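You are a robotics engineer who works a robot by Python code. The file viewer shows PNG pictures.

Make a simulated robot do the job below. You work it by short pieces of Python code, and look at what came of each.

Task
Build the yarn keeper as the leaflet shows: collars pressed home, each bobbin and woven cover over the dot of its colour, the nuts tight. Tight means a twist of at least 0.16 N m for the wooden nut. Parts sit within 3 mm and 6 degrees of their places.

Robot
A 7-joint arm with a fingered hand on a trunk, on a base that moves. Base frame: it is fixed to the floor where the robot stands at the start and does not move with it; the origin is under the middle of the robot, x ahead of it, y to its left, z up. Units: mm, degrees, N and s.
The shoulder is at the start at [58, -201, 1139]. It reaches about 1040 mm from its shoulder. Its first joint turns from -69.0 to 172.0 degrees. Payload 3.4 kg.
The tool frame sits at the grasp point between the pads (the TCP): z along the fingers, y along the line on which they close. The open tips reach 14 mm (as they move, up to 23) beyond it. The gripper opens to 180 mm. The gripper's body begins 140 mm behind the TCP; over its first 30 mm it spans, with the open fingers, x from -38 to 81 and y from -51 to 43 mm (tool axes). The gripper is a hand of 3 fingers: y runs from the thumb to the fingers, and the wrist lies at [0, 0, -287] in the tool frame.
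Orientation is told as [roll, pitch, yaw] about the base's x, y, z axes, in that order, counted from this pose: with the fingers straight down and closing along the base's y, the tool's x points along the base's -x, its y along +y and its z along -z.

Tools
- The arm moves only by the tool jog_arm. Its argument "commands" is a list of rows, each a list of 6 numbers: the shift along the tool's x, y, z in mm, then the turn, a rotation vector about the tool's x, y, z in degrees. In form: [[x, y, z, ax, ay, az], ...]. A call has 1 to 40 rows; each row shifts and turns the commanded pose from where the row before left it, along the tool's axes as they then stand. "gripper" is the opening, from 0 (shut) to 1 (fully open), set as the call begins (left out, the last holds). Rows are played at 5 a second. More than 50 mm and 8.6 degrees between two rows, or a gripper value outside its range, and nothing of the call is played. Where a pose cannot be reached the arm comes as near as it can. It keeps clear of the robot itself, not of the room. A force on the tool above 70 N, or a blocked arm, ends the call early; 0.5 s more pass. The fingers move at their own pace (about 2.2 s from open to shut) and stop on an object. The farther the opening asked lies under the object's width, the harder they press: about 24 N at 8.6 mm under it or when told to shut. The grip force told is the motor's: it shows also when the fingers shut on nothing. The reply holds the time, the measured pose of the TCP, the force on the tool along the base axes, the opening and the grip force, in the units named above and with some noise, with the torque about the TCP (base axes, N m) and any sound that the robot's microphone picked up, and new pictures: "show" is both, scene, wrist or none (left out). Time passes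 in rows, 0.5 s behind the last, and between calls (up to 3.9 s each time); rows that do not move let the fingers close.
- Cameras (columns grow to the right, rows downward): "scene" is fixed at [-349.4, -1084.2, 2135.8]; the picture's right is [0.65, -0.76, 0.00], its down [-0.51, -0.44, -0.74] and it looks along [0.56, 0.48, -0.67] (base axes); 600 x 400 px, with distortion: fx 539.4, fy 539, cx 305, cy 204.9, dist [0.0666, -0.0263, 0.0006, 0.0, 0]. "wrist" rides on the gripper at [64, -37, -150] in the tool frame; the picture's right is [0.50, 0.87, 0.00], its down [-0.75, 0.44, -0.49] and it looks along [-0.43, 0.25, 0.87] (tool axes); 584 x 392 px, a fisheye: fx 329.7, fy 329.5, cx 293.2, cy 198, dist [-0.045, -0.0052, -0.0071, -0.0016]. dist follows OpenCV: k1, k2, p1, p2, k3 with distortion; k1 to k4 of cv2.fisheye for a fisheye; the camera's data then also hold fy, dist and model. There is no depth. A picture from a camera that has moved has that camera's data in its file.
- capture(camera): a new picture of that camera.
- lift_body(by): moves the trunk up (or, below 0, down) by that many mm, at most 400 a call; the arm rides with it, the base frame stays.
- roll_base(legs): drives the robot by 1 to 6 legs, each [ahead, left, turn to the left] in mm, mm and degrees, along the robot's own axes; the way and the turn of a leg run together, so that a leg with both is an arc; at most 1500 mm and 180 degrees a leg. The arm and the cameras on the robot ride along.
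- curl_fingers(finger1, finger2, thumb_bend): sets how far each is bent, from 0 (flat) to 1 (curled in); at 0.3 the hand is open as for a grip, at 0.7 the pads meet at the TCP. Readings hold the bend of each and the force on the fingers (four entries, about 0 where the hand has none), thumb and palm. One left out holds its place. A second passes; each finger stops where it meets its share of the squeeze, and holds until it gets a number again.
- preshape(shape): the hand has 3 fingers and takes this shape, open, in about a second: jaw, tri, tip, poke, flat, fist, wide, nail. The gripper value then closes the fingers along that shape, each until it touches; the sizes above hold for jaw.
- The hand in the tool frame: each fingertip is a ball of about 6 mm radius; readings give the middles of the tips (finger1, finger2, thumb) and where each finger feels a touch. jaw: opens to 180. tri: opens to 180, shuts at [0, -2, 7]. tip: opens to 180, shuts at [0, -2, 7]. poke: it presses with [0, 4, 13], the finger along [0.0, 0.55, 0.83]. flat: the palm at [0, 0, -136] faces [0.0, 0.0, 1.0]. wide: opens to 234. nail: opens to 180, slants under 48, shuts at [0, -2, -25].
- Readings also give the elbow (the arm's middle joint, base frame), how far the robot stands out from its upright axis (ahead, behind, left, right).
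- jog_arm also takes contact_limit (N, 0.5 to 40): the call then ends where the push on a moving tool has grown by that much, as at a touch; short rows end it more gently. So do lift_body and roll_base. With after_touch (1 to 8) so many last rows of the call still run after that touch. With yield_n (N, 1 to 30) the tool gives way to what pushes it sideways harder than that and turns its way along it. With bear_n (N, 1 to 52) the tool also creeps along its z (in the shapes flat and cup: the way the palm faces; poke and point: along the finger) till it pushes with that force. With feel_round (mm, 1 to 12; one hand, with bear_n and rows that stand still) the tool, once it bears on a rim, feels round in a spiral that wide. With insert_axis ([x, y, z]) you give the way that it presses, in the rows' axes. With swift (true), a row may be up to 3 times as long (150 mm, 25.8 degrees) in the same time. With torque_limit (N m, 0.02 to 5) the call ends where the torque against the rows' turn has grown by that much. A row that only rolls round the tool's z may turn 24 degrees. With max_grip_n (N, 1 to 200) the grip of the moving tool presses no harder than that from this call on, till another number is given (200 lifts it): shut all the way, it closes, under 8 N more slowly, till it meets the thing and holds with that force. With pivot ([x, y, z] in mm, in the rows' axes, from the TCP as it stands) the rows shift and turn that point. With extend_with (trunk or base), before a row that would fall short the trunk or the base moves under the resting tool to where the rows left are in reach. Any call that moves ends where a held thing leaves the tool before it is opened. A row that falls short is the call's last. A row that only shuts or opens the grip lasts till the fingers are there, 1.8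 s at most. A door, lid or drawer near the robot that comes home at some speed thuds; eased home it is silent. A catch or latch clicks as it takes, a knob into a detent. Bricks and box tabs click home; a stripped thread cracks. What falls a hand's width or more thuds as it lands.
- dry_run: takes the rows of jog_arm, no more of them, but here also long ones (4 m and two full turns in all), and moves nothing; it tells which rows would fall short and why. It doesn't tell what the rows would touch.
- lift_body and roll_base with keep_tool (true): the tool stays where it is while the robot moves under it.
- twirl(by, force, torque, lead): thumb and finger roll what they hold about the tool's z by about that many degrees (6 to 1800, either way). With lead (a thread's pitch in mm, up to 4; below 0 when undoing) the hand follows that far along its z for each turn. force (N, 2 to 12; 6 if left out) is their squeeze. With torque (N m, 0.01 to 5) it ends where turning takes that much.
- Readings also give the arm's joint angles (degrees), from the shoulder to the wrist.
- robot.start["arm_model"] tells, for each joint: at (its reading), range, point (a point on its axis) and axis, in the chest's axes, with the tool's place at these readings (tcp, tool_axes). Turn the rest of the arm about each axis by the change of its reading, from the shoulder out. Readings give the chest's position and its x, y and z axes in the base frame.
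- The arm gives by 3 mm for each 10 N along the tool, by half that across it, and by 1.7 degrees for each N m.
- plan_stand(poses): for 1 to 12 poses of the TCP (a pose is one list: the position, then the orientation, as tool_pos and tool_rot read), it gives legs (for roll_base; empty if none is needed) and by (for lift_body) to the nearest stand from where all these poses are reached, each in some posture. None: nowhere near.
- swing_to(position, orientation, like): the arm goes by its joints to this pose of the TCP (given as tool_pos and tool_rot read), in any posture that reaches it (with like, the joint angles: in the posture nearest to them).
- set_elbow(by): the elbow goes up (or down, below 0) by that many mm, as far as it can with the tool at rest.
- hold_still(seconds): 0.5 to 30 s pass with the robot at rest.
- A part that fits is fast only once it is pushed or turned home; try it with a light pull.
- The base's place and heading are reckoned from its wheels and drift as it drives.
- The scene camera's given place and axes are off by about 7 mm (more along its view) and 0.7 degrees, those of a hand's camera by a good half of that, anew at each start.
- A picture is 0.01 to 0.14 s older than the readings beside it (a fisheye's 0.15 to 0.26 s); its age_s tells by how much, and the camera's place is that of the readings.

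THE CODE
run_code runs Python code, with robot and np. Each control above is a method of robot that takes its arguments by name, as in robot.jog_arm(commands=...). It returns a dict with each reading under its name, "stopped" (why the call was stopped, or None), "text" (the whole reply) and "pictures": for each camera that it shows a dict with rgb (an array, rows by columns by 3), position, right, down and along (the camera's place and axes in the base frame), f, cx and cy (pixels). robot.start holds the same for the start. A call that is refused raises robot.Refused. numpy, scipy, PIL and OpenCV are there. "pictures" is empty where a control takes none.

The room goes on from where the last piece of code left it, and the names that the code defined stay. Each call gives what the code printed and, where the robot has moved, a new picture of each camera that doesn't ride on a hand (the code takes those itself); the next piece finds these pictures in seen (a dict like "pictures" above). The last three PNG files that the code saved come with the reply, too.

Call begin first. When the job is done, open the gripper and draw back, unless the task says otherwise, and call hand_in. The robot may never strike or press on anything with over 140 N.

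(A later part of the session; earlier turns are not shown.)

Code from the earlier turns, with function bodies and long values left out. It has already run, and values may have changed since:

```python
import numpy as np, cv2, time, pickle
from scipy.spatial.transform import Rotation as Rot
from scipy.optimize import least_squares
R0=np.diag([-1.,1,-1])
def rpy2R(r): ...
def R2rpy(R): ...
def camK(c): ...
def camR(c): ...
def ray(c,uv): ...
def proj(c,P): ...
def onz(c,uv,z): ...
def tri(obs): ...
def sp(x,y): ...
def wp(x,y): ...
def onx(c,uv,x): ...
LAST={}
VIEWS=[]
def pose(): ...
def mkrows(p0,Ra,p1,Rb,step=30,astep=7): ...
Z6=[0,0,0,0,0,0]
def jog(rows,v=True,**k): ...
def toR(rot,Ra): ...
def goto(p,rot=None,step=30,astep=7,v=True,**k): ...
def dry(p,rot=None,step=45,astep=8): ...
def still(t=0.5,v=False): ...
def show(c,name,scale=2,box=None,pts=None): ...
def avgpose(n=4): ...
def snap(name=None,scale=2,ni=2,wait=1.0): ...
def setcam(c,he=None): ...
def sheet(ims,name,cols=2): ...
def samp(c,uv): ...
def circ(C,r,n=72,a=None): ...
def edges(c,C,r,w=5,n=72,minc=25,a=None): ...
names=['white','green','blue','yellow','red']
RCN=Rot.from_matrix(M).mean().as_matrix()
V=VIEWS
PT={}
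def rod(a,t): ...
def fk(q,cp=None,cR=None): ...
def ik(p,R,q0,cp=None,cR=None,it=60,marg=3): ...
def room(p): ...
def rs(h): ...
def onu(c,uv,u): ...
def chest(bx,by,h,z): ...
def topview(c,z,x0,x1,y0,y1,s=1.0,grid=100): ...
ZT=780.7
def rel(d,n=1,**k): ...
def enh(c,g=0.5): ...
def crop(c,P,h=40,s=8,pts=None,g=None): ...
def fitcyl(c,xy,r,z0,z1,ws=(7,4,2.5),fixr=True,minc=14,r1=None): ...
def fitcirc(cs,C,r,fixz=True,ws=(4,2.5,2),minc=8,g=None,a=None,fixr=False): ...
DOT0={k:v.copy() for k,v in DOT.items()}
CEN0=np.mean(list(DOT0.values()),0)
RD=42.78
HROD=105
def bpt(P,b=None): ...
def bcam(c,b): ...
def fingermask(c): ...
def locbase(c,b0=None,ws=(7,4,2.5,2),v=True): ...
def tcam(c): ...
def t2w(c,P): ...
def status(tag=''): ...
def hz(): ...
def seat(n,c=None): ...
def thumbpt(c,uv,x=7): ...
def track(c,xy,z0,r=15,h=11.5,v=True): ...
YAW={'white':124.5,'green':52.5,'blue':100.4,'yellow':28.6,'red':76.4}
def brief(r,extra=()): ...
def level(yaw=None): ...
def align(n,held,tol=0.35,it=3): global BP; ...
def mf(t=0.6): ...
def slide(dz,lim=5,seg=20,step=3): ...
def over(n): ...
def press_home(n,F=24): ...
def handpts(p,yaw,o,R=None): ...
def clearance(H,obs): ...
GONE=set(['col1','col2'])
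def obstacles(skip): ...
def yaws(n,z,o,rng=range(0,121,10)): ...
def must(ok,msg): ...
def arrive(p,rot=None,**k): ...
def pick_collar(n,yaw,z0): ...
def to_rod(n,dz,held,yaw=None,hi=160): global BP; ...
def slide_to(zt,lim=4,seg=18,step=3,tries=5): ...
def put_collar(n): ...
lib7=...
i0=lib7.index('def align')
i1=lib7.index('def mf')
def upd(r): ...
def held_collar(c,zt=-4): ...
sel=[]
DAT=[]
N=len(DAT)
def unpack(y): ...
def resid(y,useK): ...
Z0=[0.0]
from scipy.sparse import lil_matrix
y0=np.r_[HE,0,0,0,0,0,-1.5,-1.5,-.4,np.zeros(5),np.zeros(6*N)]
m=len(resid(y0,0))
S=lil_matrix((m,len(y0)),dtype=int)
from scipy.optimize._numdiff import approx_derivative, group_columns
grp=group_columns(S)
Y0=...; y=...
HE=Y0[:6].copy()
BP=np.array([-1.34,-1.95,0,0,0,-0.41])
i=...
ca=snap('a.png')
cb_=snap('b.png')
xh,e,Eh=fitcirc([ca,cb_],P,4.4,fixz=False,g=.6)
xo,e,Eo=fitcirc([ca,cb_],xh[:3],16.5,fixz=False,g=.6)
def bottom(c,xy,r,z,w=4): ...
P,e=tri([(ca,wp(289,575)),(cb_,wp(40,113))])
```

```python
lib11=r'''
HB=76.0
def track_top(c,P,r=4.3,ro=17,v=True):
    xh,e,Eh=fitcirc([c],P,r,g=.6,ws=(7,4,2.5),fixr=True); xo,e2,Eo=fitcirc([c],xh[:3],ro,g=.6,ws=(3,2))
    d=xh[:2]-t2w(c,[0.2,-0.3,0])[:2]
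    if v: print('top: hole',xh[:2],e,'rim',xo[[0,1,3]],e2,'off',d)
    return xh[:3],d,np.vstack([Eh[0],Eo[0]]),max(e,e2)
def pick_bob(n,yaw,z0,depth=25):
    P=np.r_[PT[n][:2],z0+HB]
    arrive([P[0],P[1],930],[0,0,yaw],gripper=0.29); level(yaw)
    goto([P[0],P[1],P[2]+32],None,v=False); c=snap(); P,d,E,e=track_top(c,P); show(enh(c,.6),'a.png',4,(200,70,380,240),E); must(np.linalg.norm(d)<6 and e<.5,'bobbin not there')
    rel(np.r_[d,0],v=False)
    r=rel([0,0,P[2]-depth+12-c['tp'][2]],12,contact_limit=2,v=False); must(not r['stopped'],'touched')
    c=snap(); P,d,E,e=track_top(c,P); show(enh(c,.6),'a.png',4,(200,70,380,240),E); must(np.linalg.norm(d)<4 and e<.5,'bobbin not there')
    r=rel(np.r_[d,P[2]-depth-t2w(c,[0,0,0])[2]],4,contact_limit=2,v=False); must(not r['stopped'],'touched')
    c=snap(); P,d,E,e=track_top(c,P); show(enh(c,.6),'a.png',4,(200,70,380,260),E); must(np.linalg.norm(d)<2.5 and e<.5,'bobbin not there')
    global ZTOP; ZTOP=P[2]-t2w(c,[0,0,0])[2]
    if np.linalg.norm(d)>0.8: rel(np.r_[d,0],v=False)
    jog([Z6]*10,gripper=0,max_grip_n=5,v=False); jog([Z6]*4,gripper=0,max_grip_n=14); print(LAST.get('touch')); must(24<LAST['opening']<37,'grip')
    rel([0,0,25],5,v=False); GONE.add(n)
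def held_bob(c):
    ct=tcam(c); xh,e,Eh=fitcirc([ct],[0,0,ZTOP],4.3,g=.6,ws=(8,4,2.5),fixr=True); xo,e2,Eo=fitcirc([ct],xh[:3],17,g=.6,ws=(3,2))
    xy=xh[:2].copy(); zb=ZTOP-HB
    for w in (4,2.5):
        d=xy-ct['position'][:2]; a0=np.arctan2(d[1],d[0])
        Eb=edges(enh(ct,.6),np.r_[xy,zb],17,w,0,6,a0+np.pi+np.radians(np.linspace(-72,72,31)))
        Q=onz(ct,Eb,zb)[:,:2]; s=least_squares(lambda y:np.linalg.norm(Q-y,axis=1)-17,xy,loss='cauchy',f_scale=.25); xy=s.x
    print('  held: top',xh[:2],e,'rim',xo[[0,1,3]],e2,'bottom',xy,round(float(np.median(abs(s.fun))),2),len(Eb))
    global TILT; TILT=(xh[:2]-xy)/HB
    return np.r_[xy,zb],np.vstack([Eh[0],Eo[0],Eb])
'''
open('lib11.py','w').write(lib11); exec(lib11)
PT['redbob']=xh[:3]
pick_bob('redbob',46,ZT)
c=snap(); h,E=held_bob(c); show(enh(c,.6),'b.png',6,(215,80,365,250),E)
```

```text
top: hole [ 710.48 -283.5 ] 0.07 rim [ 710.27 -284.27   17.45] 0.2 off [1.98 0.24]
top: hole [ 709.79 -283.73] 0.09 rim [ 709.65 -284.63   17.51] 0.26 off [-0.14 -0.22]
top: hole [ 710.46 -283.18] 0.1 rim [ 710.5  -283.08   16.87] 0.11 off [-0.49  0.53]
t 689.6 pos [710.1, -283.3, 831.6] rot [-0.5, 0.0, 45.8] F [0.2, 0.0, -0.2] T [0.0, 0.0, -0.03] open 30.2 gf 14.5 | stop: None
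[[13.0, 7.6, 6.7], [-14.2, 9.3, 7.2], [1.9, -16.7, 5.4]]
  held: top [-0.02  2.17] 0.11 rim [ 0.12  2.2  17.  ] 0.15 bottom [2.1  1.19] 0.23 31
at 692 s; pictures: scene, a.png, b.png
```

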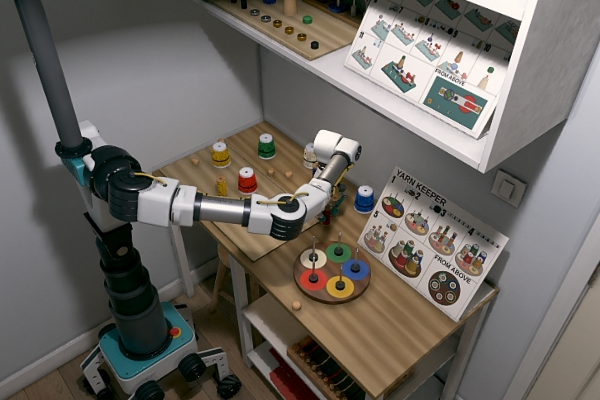

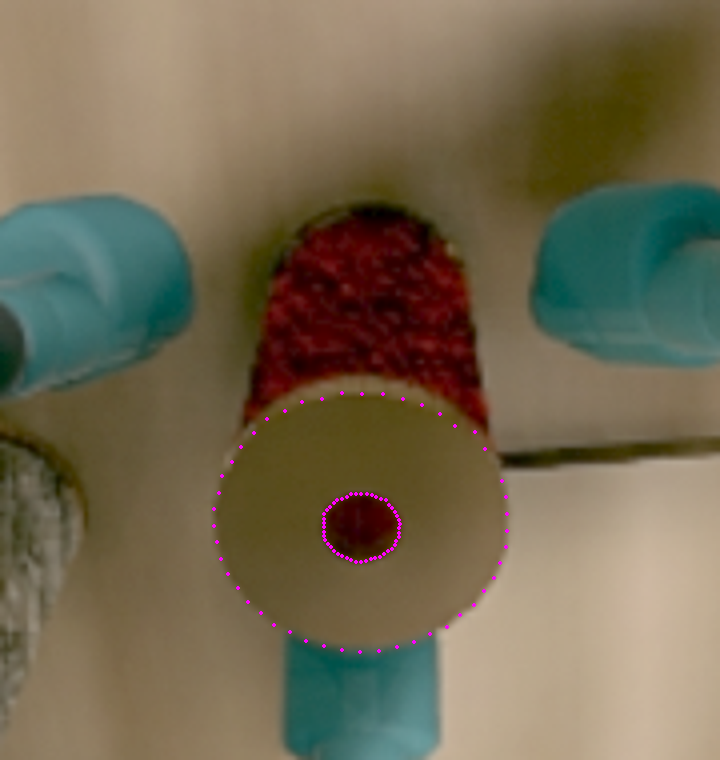

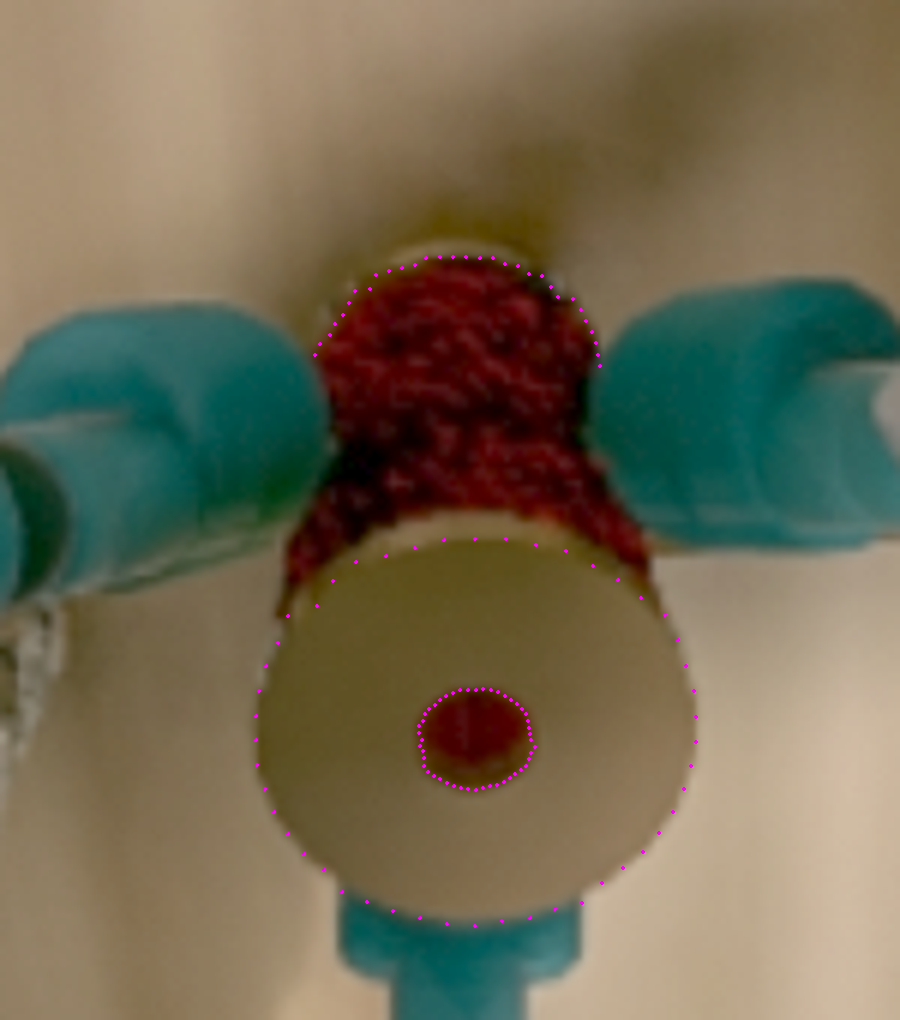

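```python
def yarn_edge(ct,xy,zb,r=16.0,fixr=True):
    x=np.r_[xy,r]
    for w in (4,2.5,2):
        d=x[:2]-ct['position'][:2]; a0=np.arctan2(d[1],d[0])
        Eb=edges(enh(ct,.8),np.r_[x[:2],zb+4],x[2],w,0,6,a0+np.pi+np.radians(np.linspace(-66,66,35)))
        Q=onz(ct,Eb,zb+4)[:,:2]; s=least_squares(lambda y:np.r_[np.linalg.norm(Q-y[:2],axis=1)-y[2],(y[2]-r)*(100 if fixr else 0)],x,loss='cauchy',f_scale=.25); x=s.x
    return x,round(float(np.median(abs(s.fun))),2),Eb
ims=[]
for k in (cb_,VIEWS[-4],VIEWS[-3],VIEWS[-2]):
    P,d,E,e=track_top(k,np.r_[PT['redbob'][:2],ZT+HB],v=False)
    x,e,Eb=yarn_edge(k,P[:2],ZT); d=P[:2]-k['position'][:2]; d/=np.linalg.norm(d)
    print(k['id'],x[:2]-P[:2],(x[:2]-P[:2])@d,e,yarn_edge(k,P[:2],ZT,fixr=False)[0]-np.r_[P[:2],0]); ims.append(crop(k,np.r_[P[:2],ZT],32,8,Eb,.6))
ct=tcam(c); print(yarn_edge(ct,[0,1.5],ZTOP-HB)[:2]); ims.append(crop(ct,[0,1,ZTOP-HB],32,8,yarn_edge(ct,[0,1.5],ZTOP-HB)[2],.6))
sheet(ims,'a.png',3)
```

```text
128 [ 1.5  -0.62] -1.6195923024781302 0.14 [ 2.51 -1.07 14.97]
130 [-0.42 -1.53] -1.587114885913232 0.31 [-1.86 -4.74 12.84]
131 [-0.34 -2.08] -2.0836047293235866 0.14 [-0.35 -2.45 15.7 ]
132 [-0.04 -1.86] -1.7972493625740242 0.11 [ 0.   -2.18 15.73]
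(array([-0.01,  0.18, 16.  ]), 0.14)
at 692 s; pictures: a.png
```

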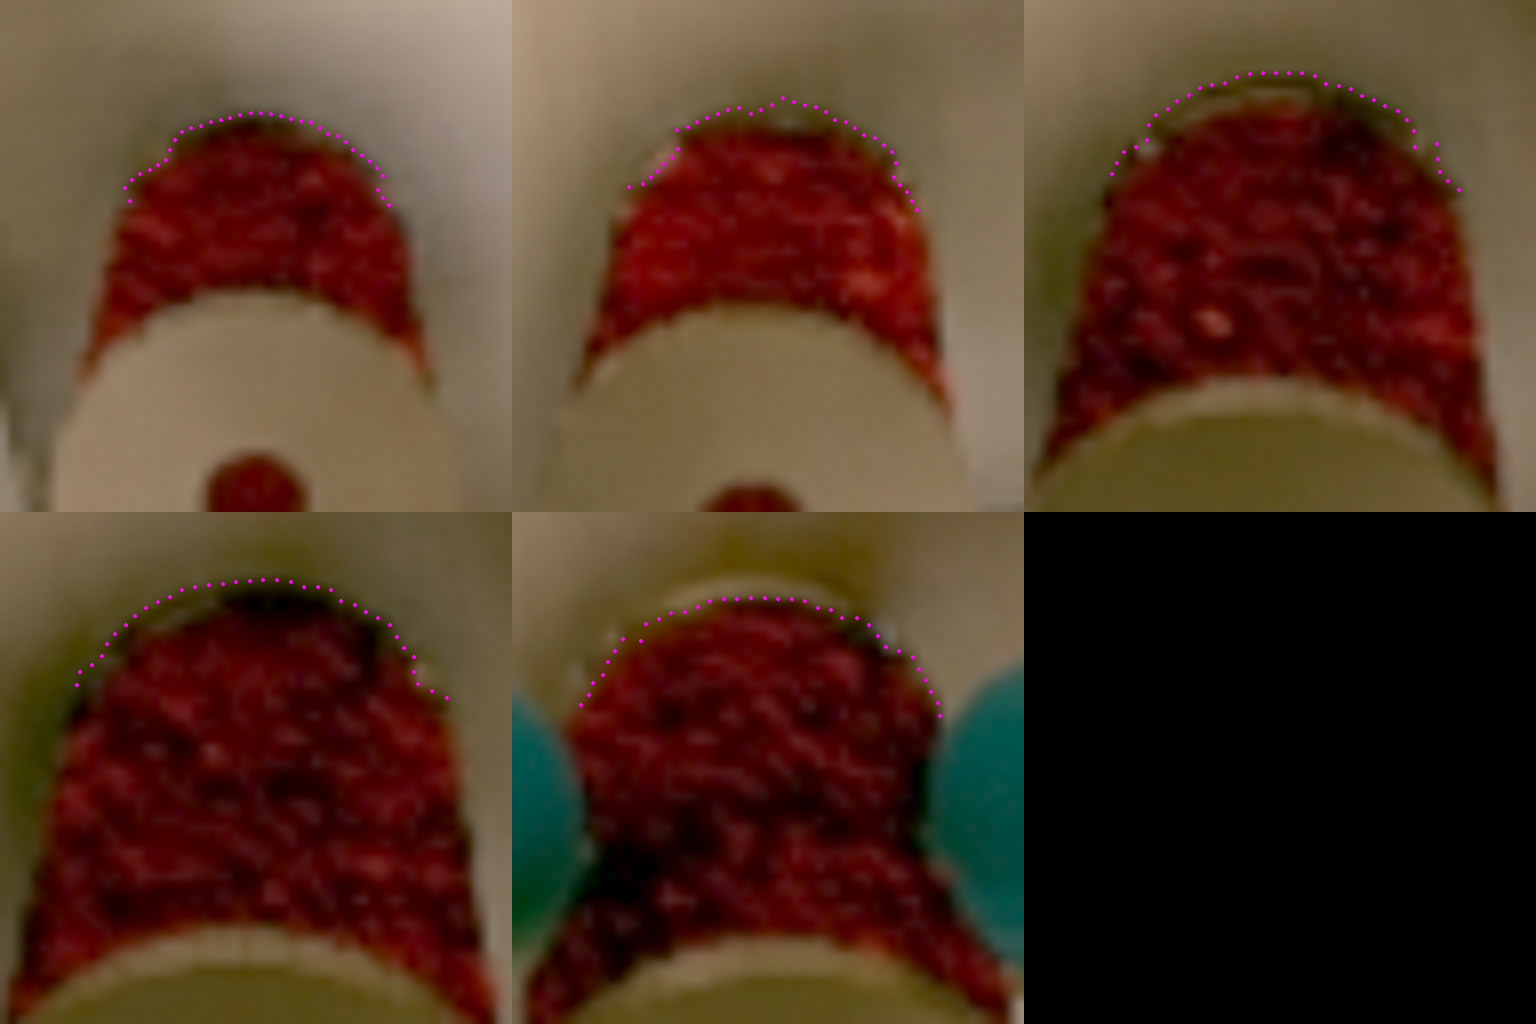

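```python
lib12=r'''
def hp(c):
    g=np.log(c['rgb'].astype(np.float32).sum(2)+25); return cv2.GaussianBlur(g,(0,0),.6)-cv2.GaussianBlur(g,(0,0),2.5)
def tshift(c0,c1,u,hw,hh,m=7):
    a=hp(c0); b=hp(c1); u=np.round(u).astype(int); k=4
    T=cv2.resize(a[u[1]-hh:u[1]+hh,u[0]-hw:u[0]+hw],None,fx=k,fy=k,interpolation=cv2.INTER_CUBIC)
    I=cv2.resize(b[u[1]-hh-m:u[1]+hh+m,u[0]-hw-m:u[0]+hw+m],None,fx=k,fy=k,interpolation=cv2.INTER_CUBIC)
    M=cv2.matchTemplate(I,T,cv2.TM_CCOEFF_NORMED); _,s,_,l=cv2.minMaxLoc(M); return np.array(l)/k-m,s
def ref_bob(c):
    global REF
    ct=tcam(c); xh,e,Eh=fitcirc([ct],[0,0,ZTOP],4.3,g=.6,ws=(8,4,2.5),fixr=True); x,e2,Eb=yarn_edge(ct,xh[:2]*.5,ZTOP-HB)
    print('  ref: top',xh[:2],e,'bottom',x[:2],e2); REF=(c,x[:2]); return np.vstack([Eh[0],Eb])
def held_bob(c):
    global AXIS
    ct=tcam(c); xh,e,Eh=fitcirc([ct],[0,0,ZTOP],4.3,g=.6,ws=(8,4,2.5),fixr=True); zb=ZTOP-HB
    c0,b0=REF; dn=ct['position'][:2]/np.linalg.norm(ct['position'][:2]); P=np.r_[b0+16*dn,zb+18]; u=proj(ct,P)
    s,q=tshift(c0,c,u,13,6); sh=onz(ct,u+s,P[2])[:2]-P[:2]
    t0=fitcirc([tcam(c0)],[0,0,ZTOP],4.3,g=.6,ws=(8,4,2.5),fixr=True)[0][:2]
    bt=b0+sh+(sh-(xh[:2]-t0))*18/(HB-18)
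    x,e2,Eb=yarn_edge(ct,bt,zb)
    print('  held: top',xh[:2],e,'bottom by texture',bt,round(q,2),'by edge',x[:2],e2)
    AXIS=np.r_[xh[:2]-bt,HB]; AXIS/=np.linalg.norm(AXIS)
    return np.r_[bt,zb],np.vstack([Eh[0],Eb])
def upright(c,b):
    a=c['tR']@R0@AXIS; z=Rot.from_rotvec(np.radians(b[3:])).apply([0,0,1]); rv=np.degrees(np.cross(a,z)); print('  lean',rv)
    if np.linalg.norm(rv)>0.25: jog([np.r_[0,0,0,c['tR'].T@rv]],v=False)
def to_rod2(n,held,below,yaw=None,gap=5):
    global BP
    P=bpt(DOT0[n]); yaw=YAW[n] if yaw is None else yaw
    arrive(P+[0,0,HROD+below+22],[0,0,yaw])
    c=snap(); b,E=locbase(c,ws=(10,7,4,2.5,2)); BP=b.copy(); BP[3:5]=0
    h,_=held(c); must(np.degrees(np.arccos(AXIS[2]))<6,'leans too much'); upright(c,b)
    c=snap(); b,E=locbase(c,v=False); h,_=held(c); d=bpt(DOT0[n]+[0,0,HROD],b)-t2w(c,h)
    must(np.linalg.norm(d[:2])<15,'far off')
    rel(d+[0,0,gap],3,v=False)
    c,b,E,h,err=align(n,held,tol=.45); show(enh(c,.6),'a.png',4,(160,30,420,270),E); return h,err
'''
open('lib12.py','w').write(lib12); exec(lib12)
ref_bob(c)
rel([0,0,125],5,v=False)
h,err=to_rod2('red',held_bob,HB-ZTOP)
```

```text
ref: top [-0.02  2.17] 0.11 bottom [-0.01  0.18] 0.14
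base [-0.89 -2.35  0.26 -0.01 -0.05 -0.55] inl 285 / 315 med 0.13
  held: top [0.09 1.71] 0.09 bottom by texture [-0.05  0.32] 0.62 by edge [-0.06  0.25] 0.16
  lean [ 0.11  1.33 -0.  ]
  held: top [0.01 0.82] 0.07 bottom by texture [0.16 0.7 ] 0.68 by edge [-0.1   0.43] 0.11
base [-1.6  -1.44  0.01  0.03 -0.05 -0.5 ] inl 277 / 302 med 0.1
  held: top [0.92 0.89] 0.06 bottom by texture [-0.58  0.64] 0.7 by edge [-0.27  0.28] 0.12
  rod tip - part [ 1.    0.77 -5.48] TCP over tip 56.8
  held: top [0.89 1.04] 0.06 bottom by texture [-0.39  0.7 ] 0.66 by edge [-0.21  0.27] 0.14
  rod tip - part [-0.51  0.1  -5.27] TCP over tip 56.6
  held: top [0.81 0.97] 0.08 bottom by texture [-0.55  0.61] 0.66 by edge [-0.23  0.08] 0.12
  rod tip - part [ 0.4  -0.18 -5.21] TCP over tip 56.5
at 706 s; pictures: scene, a.png
```

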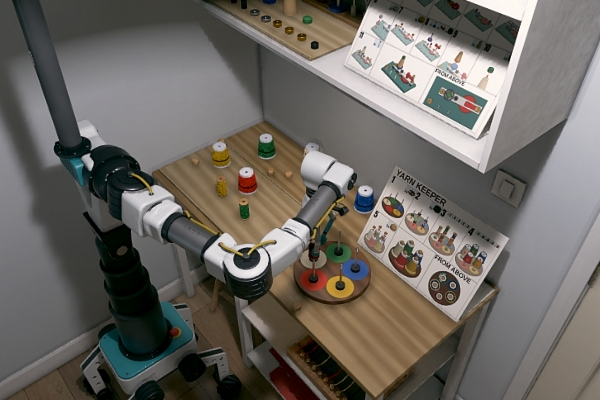

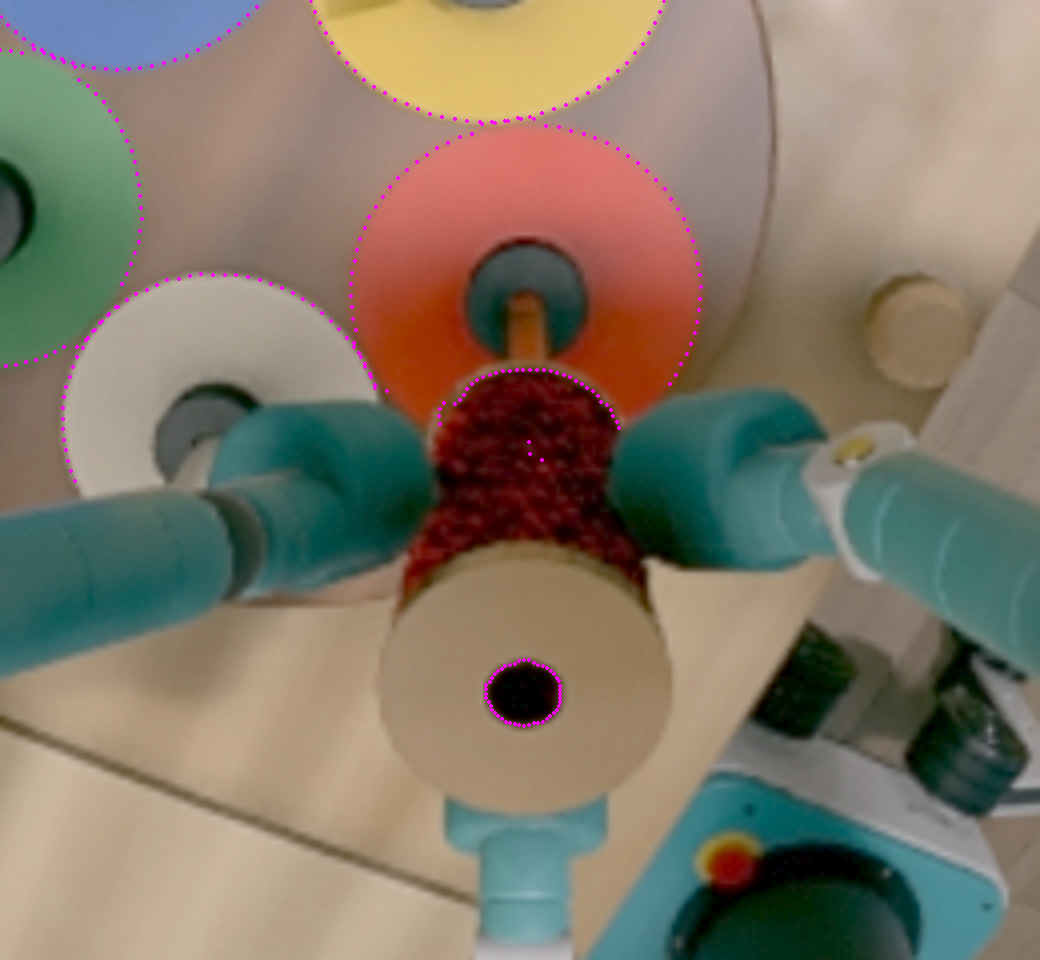

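```python
z0=pose()[0][2]; zt=CEN0[2]+12+HB-ZTOP; print(z0,zt)
ok=slide_to(z0-34,lim=2.5,seg=12,step=2); c=snap(); held_bob(c); show(enh(c,.6),'a.png',4,(160,30,420,270))
if ok:
    ok=slide_to(zt+6,lim=3); c=snap(); held_bob(c); show(enh(c,.6),'b.png',4,(160,30,420,270))
```

```text
965.9 868.5820349596767
   slide [490.3, -416.0, 955.1] [-0.21 -0.06 -0.55] 
   slide [490.3, -415.1, 943.1] [ 0.34  0.11 -0.51] 
   slide [489.5, -415.7, 931.9] [ 0.15  0.12 -0.11] 
  held: top [0.61 1.19] 0.1 bottom by texture [-0.39  0.38] 0.65 by edge [-0.19  0.04] 0.11
   slide [489.4, -415.6, 912.1] [-0.16 -0.17 -0.42] 
   slide [491.3, -415.3, 896.7] [-0.6  -0.2   0.06] 
   slide [490.9, -415.8, 877.7] [-0.93  0.22  0.33] 
   slide [490.9, -415.7, 873.7] [-0.87  0.13  0.14] 
  held: top [0.27 1.69] 0.11 bottom by texture [-0.67  0.9 ] 0.45 by edge [-1.91 -0.74] 0.14
at 724 s; pictures: scene, a.png, b.png
```

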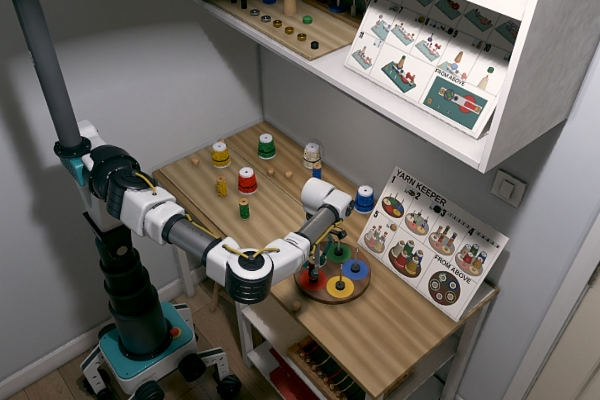

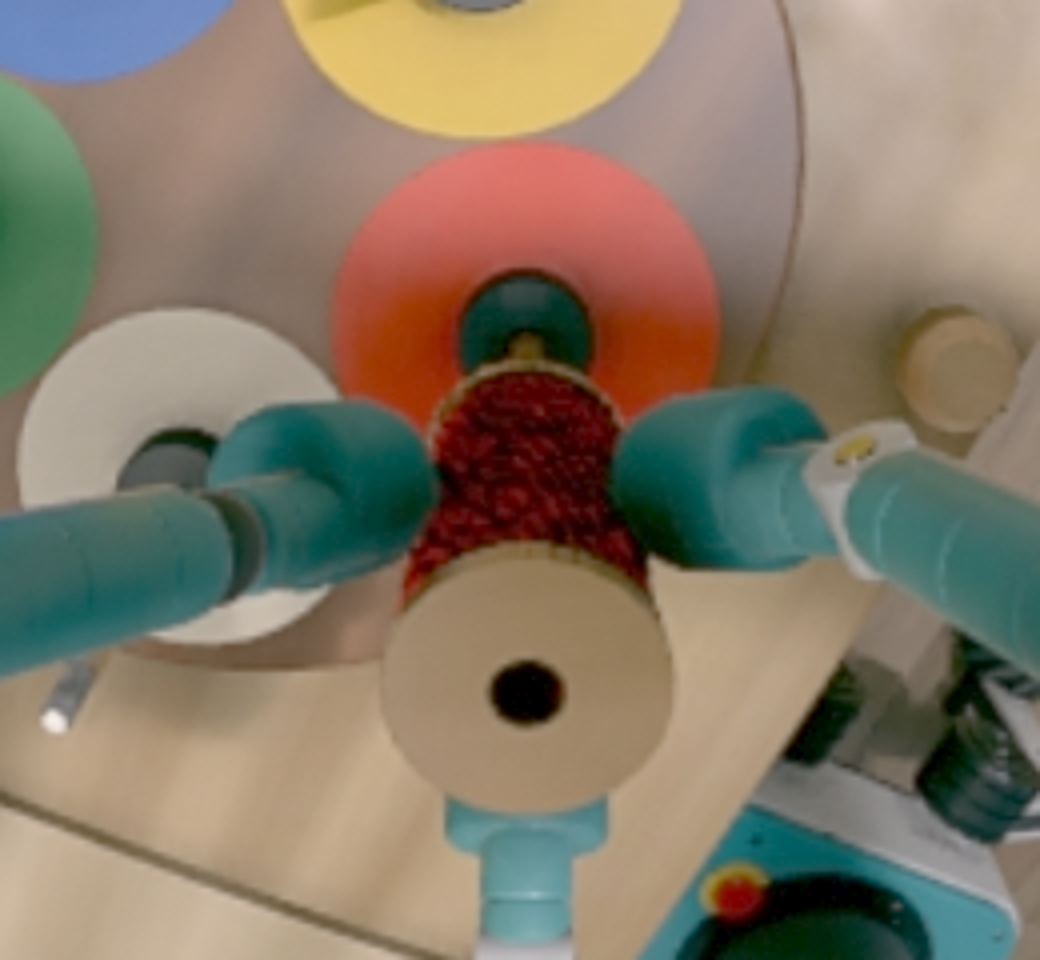

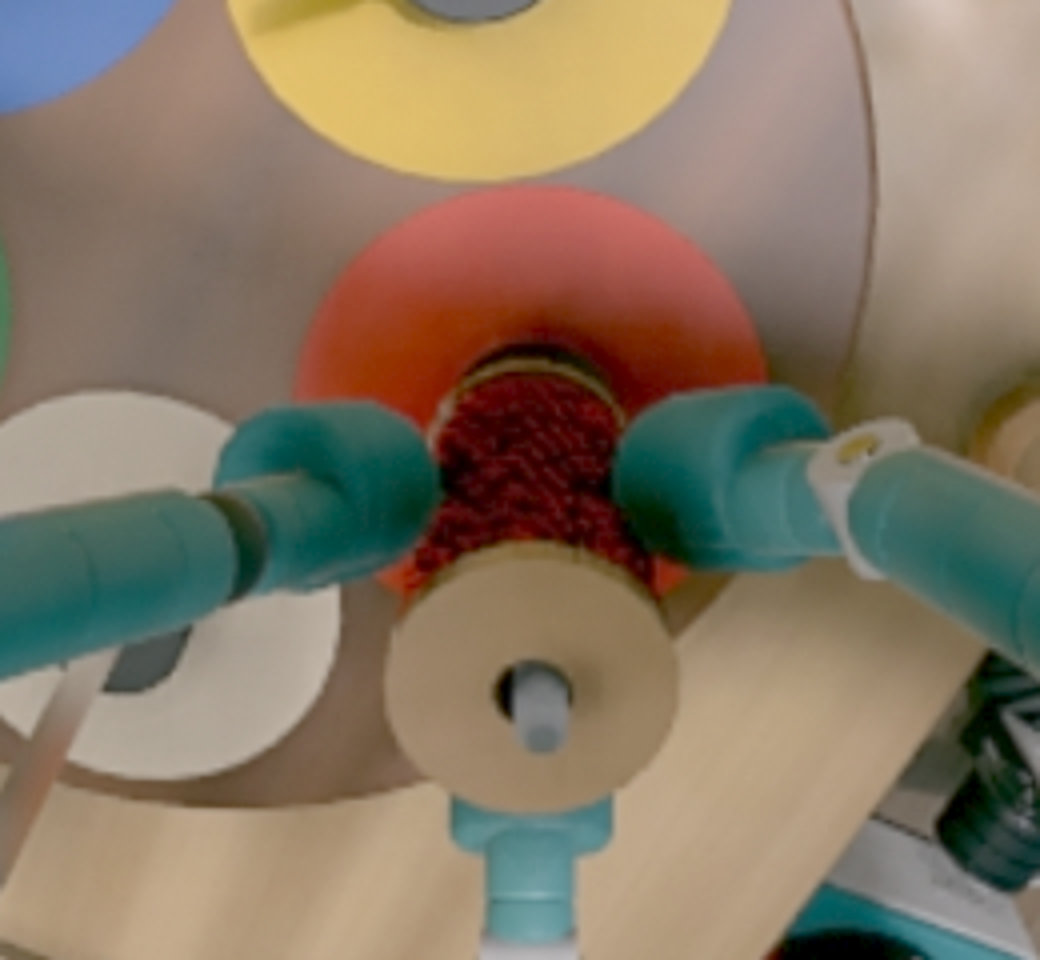

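```python
def setdown(n,op,up,F=4):
    r=rel([0,0,-12],10,contact_limit=F); print('  seat',mf(),'TCP over dot',round(over(n)[0],2)); must(r['stopped'],'no seat')
    jog([Z6]*6,gripper=op,v=False); r=rel([0,0,up],int(up/8),contact_limit=4,v=False); must(not r['stopped'],'caught going up')
setdown('red',0.29,64); print(HB-ZTOP+12)
c=snap(); show(c,'c.png',2)
arrive([560,-380,965],None)
pick_bob('whitebob',105,ZT)
c=snap(); E=ref_bob(c); show(enh(c,.6),'b.png',6,(215,80,365,250),E)
```

```text
t 726.5 pos [490.5, -415.6, 866.7] rot [1.2, -0.2, 76.3] F [0.3, 0.1, 2.0] T [0.01, -0.01, -0.02] open 29.8 gf 14.2 | stop: stopped in row 10: the force on the tool changed by as much as was asked; the commanded pose now lies on the row's line, as far along as the tool got
  seat [0.05 0.67 2.08] TCP over dot 62.11
63.33750493365994
top: hole [ 786.77 -262.69] 0.07 rim [ 786.68 -262.93   16.83] 0.14 off [ 0.59 -1.01]
top: hole [ 786.4  -263.08] 0.07 rim [ 786.28 -263.01   16.77] 0.1 off [ 0.81 -0.18]
top: hole [ 786.44 -262.88] 0.06 rim [ 786.34 -262.77   16.78] 0.09 off [-0.42 -0.51]
t 752.0 pos [785.6, -263.2, 832.7] rot [0.0, 0.0, 105.2] F [0.7, -0.3, 0.3] T [-0.01, 0.0, -0.01] open 29.0 gf 9.4 | stop: None
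[[13.5, 7.7, 6.8], [-15.2, 8.0, 7.1], [-0.2, -16.7, 6.5]]
  ref: top [ 1.08 -0.38] 0.07 bottom [ 0.15 -0.48] 0.18
at 755 s; pictures: scene, c.png, a.png, b.png
```

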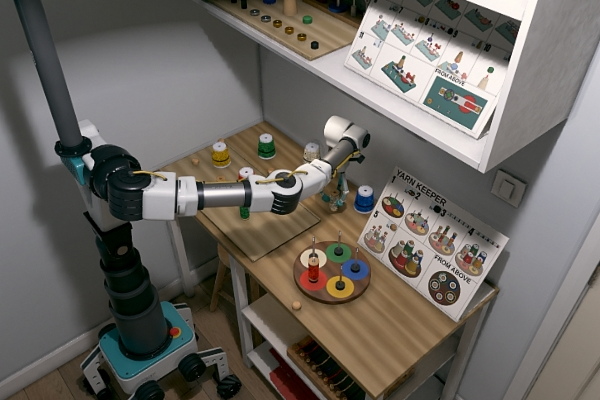

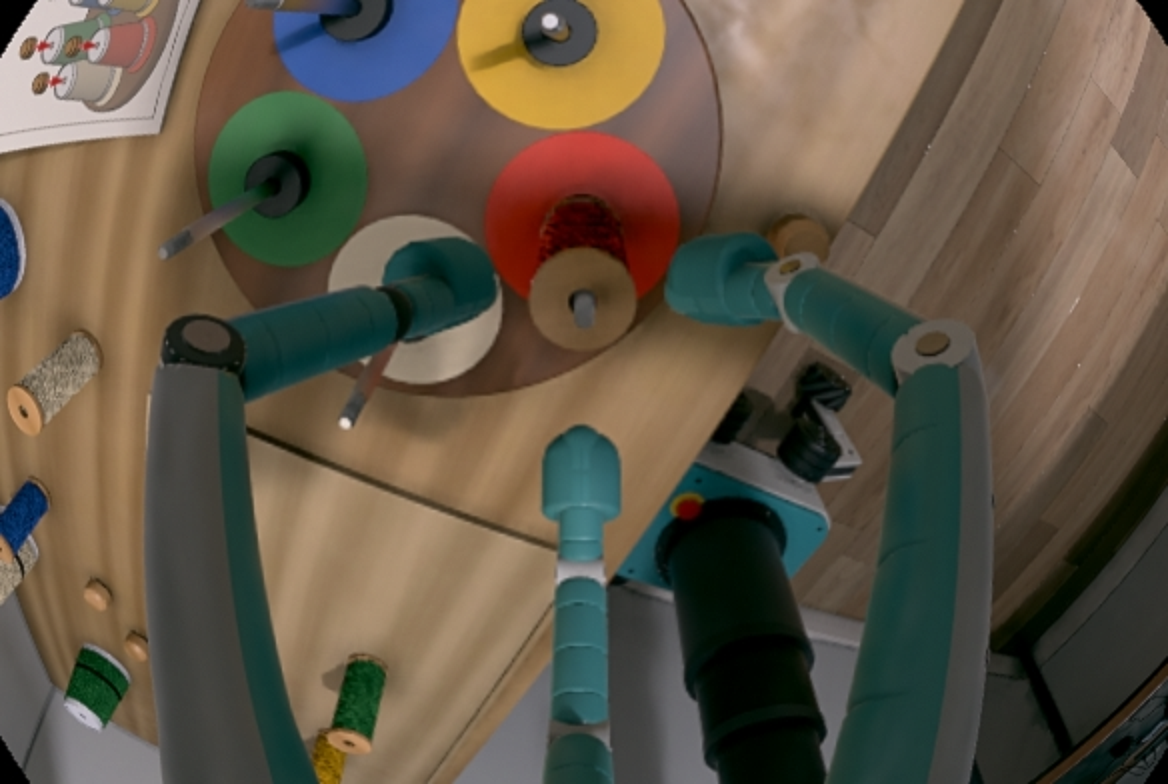

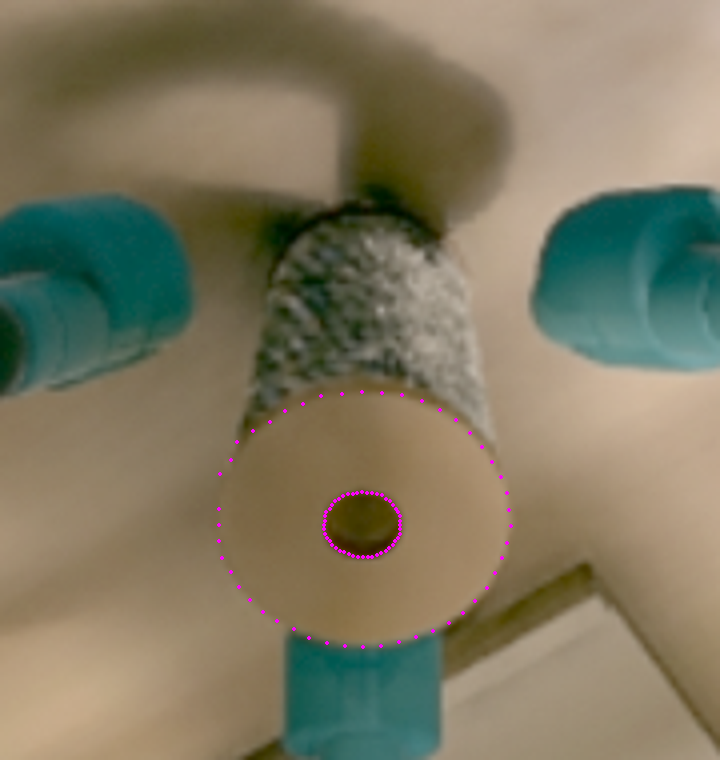

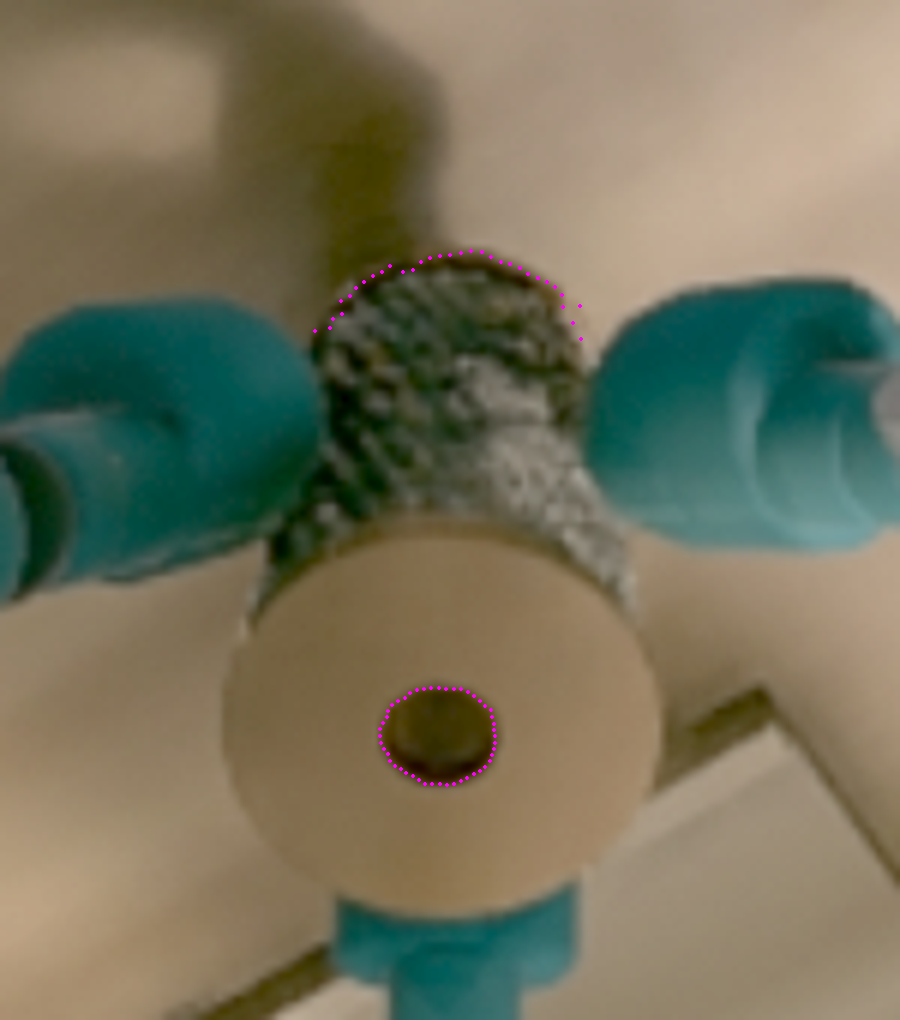

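```python
lib13=r'''
def ref_pre(c):
    global REF
    ct=tcam(c); xh,e,Eh=fitcirc([ct],[0,0,ZTOP],4.3,g=.6,ws=(8,4,2.5),fixr=True)
    up=R0@c['tR'].T@np.array([0,0,1.]); b=xh[:2]-up[:2]*HB; print('  ref: top',xh[:2],'bottom',b,'edge',yarn_edge(ct,b,ZTOP-HB)[0][:2]); REF=(c,b,xh[:2])
def held_bob(c):
    global AXIS
    ct=tcam(c); xh,e,Eh=fitcirc([ct],[0,0,ZTOP],4.3,g=.6,ws=(8,4,2.5),fixr=True); zb=ZTOP-HB
    c0,b0,t0=REF; dn=ct['position'][:2]/np.linalg.norm(ct['position'][:2]); P=np.r_[b0+16*dn,zb+18]; u=proj(ct,P)
    s,q=tshift(c0,c,u,13,6); sh=onz(ct,u+s,P[2])[:2]-P[:2]
    bt=b0+sh+(sh-(xh[:2]-t0))*18/(HB-18)
    x,e2,Eb=yarn_edge(ct,bt,zb); cand=[x[:2],x[:2]-1.8*dn]; be=min(cand,key=lambda v:np.linalg.norm(v-bt))
    print('  held: top',xh[:2],e,'bottom by texture',bt,round(q,2),'by edge',cand,e2)
    bt=(bt+be)/2 if q>.35 else be
    AXIS=np.r_[xh[:2]-bt,HB]; AXIS/=np.linalg.norm(AXIS)
    return np.r_[bt,zb],np.vstack([Eh[0],Eb])
def put_bob(n):
    z0=pose()[0][2]; zt=CEN0[2]+12+HB-ZTOP
    must(slide_to(z0-34,lim=2.5,seg=12,step=2),'caught at the tip')
    must(slide_to(zt+5,lim=3),'caught on the rod'); c=snap(); show(enh(c,.6),'b.png',4,(160,30,420,270))
    setdown(n,0.29,64); print('  expected',round(HB-ZTOP+11,1)); c=snap('c.png')
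'''
open('lib13.py','w').write(lib13); exec(lib13)
ref_pre(VIEWS[-2]); held_bob(VIEWS[-1])
rel([0,0,125],5,v=False)
h,err=to_rod2('white',held_bob,HB-ZTOP)
```

```text
ref: top [-0.13  0.22] bottom [-0.28  0.28] edge [0.67 0.38]
  held: top [ 1.08 -0.38] 0.07 bottom by texture [ 1.48 -0.33] 0.42 by edge [array([ 0.3 , -0.53]), array([1.88, 0.32])] 0.21
base [-1.63 -2.27 -0.67  0.04  0.27 -0.54] inl 285 / 321 med 0.12
  held: top [ 1.32 -0.52] 0.06 bottom by texture [ 1.95 -0.42] 0.62 by edge [array([ 0.39, -1.1 ]), array([ 1.97, -0.24])] 0.16
  lean [-0.36 -0.4   0.  ]
  held: top [ 1.33 -0.52] 0.05 bottom by texture [ 1.95 -0.42] 0.63 by edge [array([ 0.45, -1.05]), array([ 2.03, -0.19])] 0.21
base [-0.86 -1.38 -0.88  0.01  0.16 -0.56] inl 284 / 315 med 0.12
  held: top [ 1.32 -0.52] 0.06 bottom by texture [ 2.05 -0.59] 0.57 by edge [array([ 0.82, -1.28]), array([ 2.4 , -0.43])] 0.23
  rod tip - part [ 0.57  0.13 -5.5 ] TCP over tip 56.8
  held: top [ 2.01 -0.92] 0.08 bottom by texture [1.43 0.65] 0.63 by edge [array([ 0.71, -0.83]), array([2.3 , 0.03])] 0.2
  rod tip - part [-0.02  1.3  -5.84] TCP over tip 57.1
  held: top [ 1.78 -0.54] 0.1 bottom by texture [1.24 0.16] 0.55 by edge [array([ 0.56, -1.03]), array([ 2.15, -0.18])] 0.22
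  rod tip - part [-0.67 -0.66 -5.87] TCP over tip 57.2
at 769 s; pictures: scene, a.png
```

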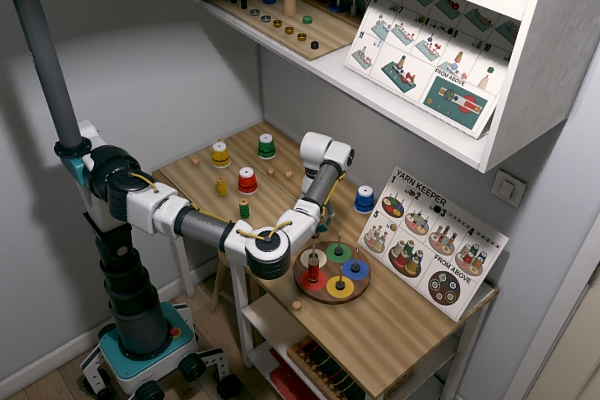

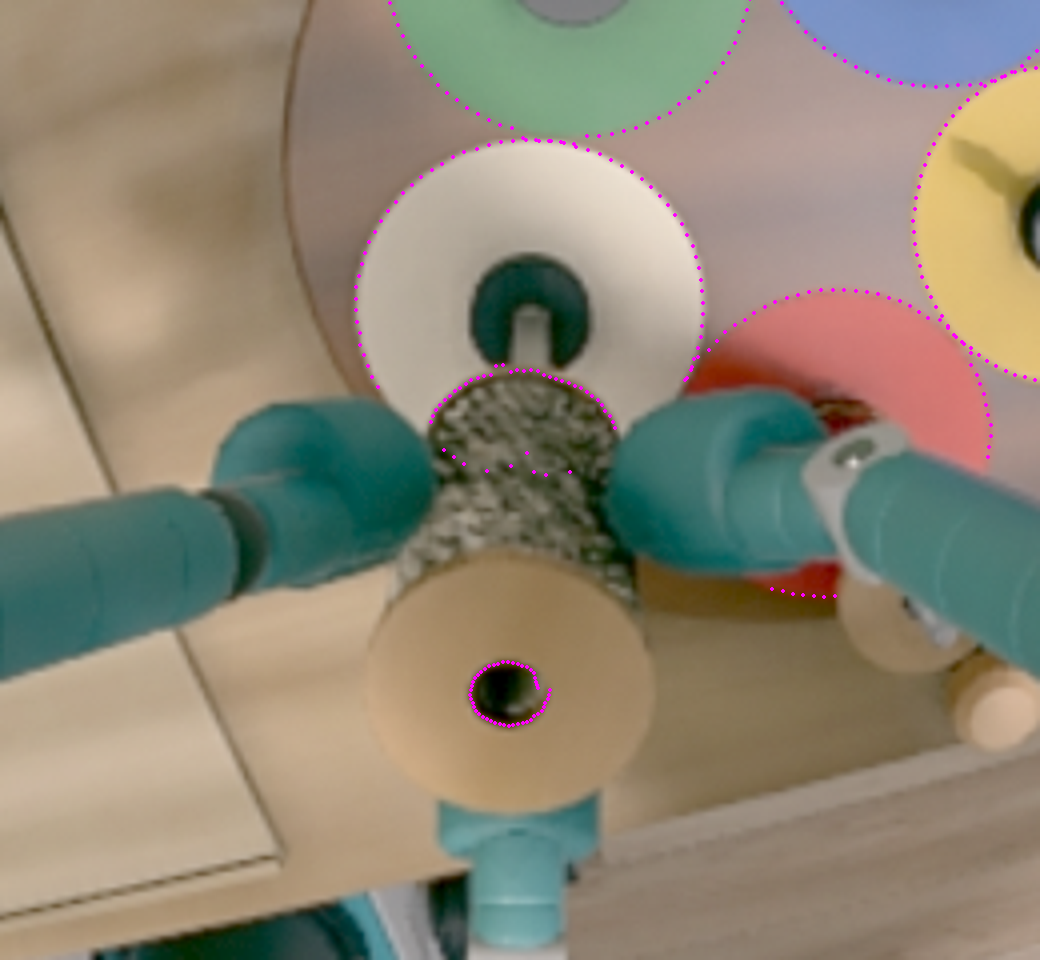

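```python
exec(lib7[i0:i1].replace("np.r_[d[:2],6]","np.r_[d[:2]*(1 if np.linalg.norm(d[:2])>2 else 0.65),6]"))
put_bob('white')
```

```text
slide [555.4, -361.1, 955.8] [-0.18 -0.11  0.03] 
   slide [556.4, -361.5, 944.0] [ 0.14  0.03 -0.46] 
   slide [555.9, -362.0, 932.3] [-0.11 -0.2  -0.18] 
   slide [557.3, -359.7, 914.9] [ 0.11 -0.1  -0.08] 
   slide [556.6, -362.3, 895.4] [-0.16 -0.24  0.19] 
   slide [555.9, -360.9, 877.7] [0.04 0.47 0.14] 
   slide [556.0, -361.9, 873.8] [-0.36 -0.23 -0.69] 
t 788.2 pos [556.7, -361.6, 868.3] rot [0.1, 0.2, 124.2] F [-0.5, 0.4, 1.1] T [0.0, 0.02, 0.01] open 29.9 gf 12.4 | stop: stopped in row 8: the force on the tool changed by as much as was asked; the commanded pose now lies on the row's line, as far along as the tool got
  seat [-0.14  0.09  1.79] TCP over dot 63.28
  expected 62.3
at 796 s; pictures: scene, b.png, c.png
```

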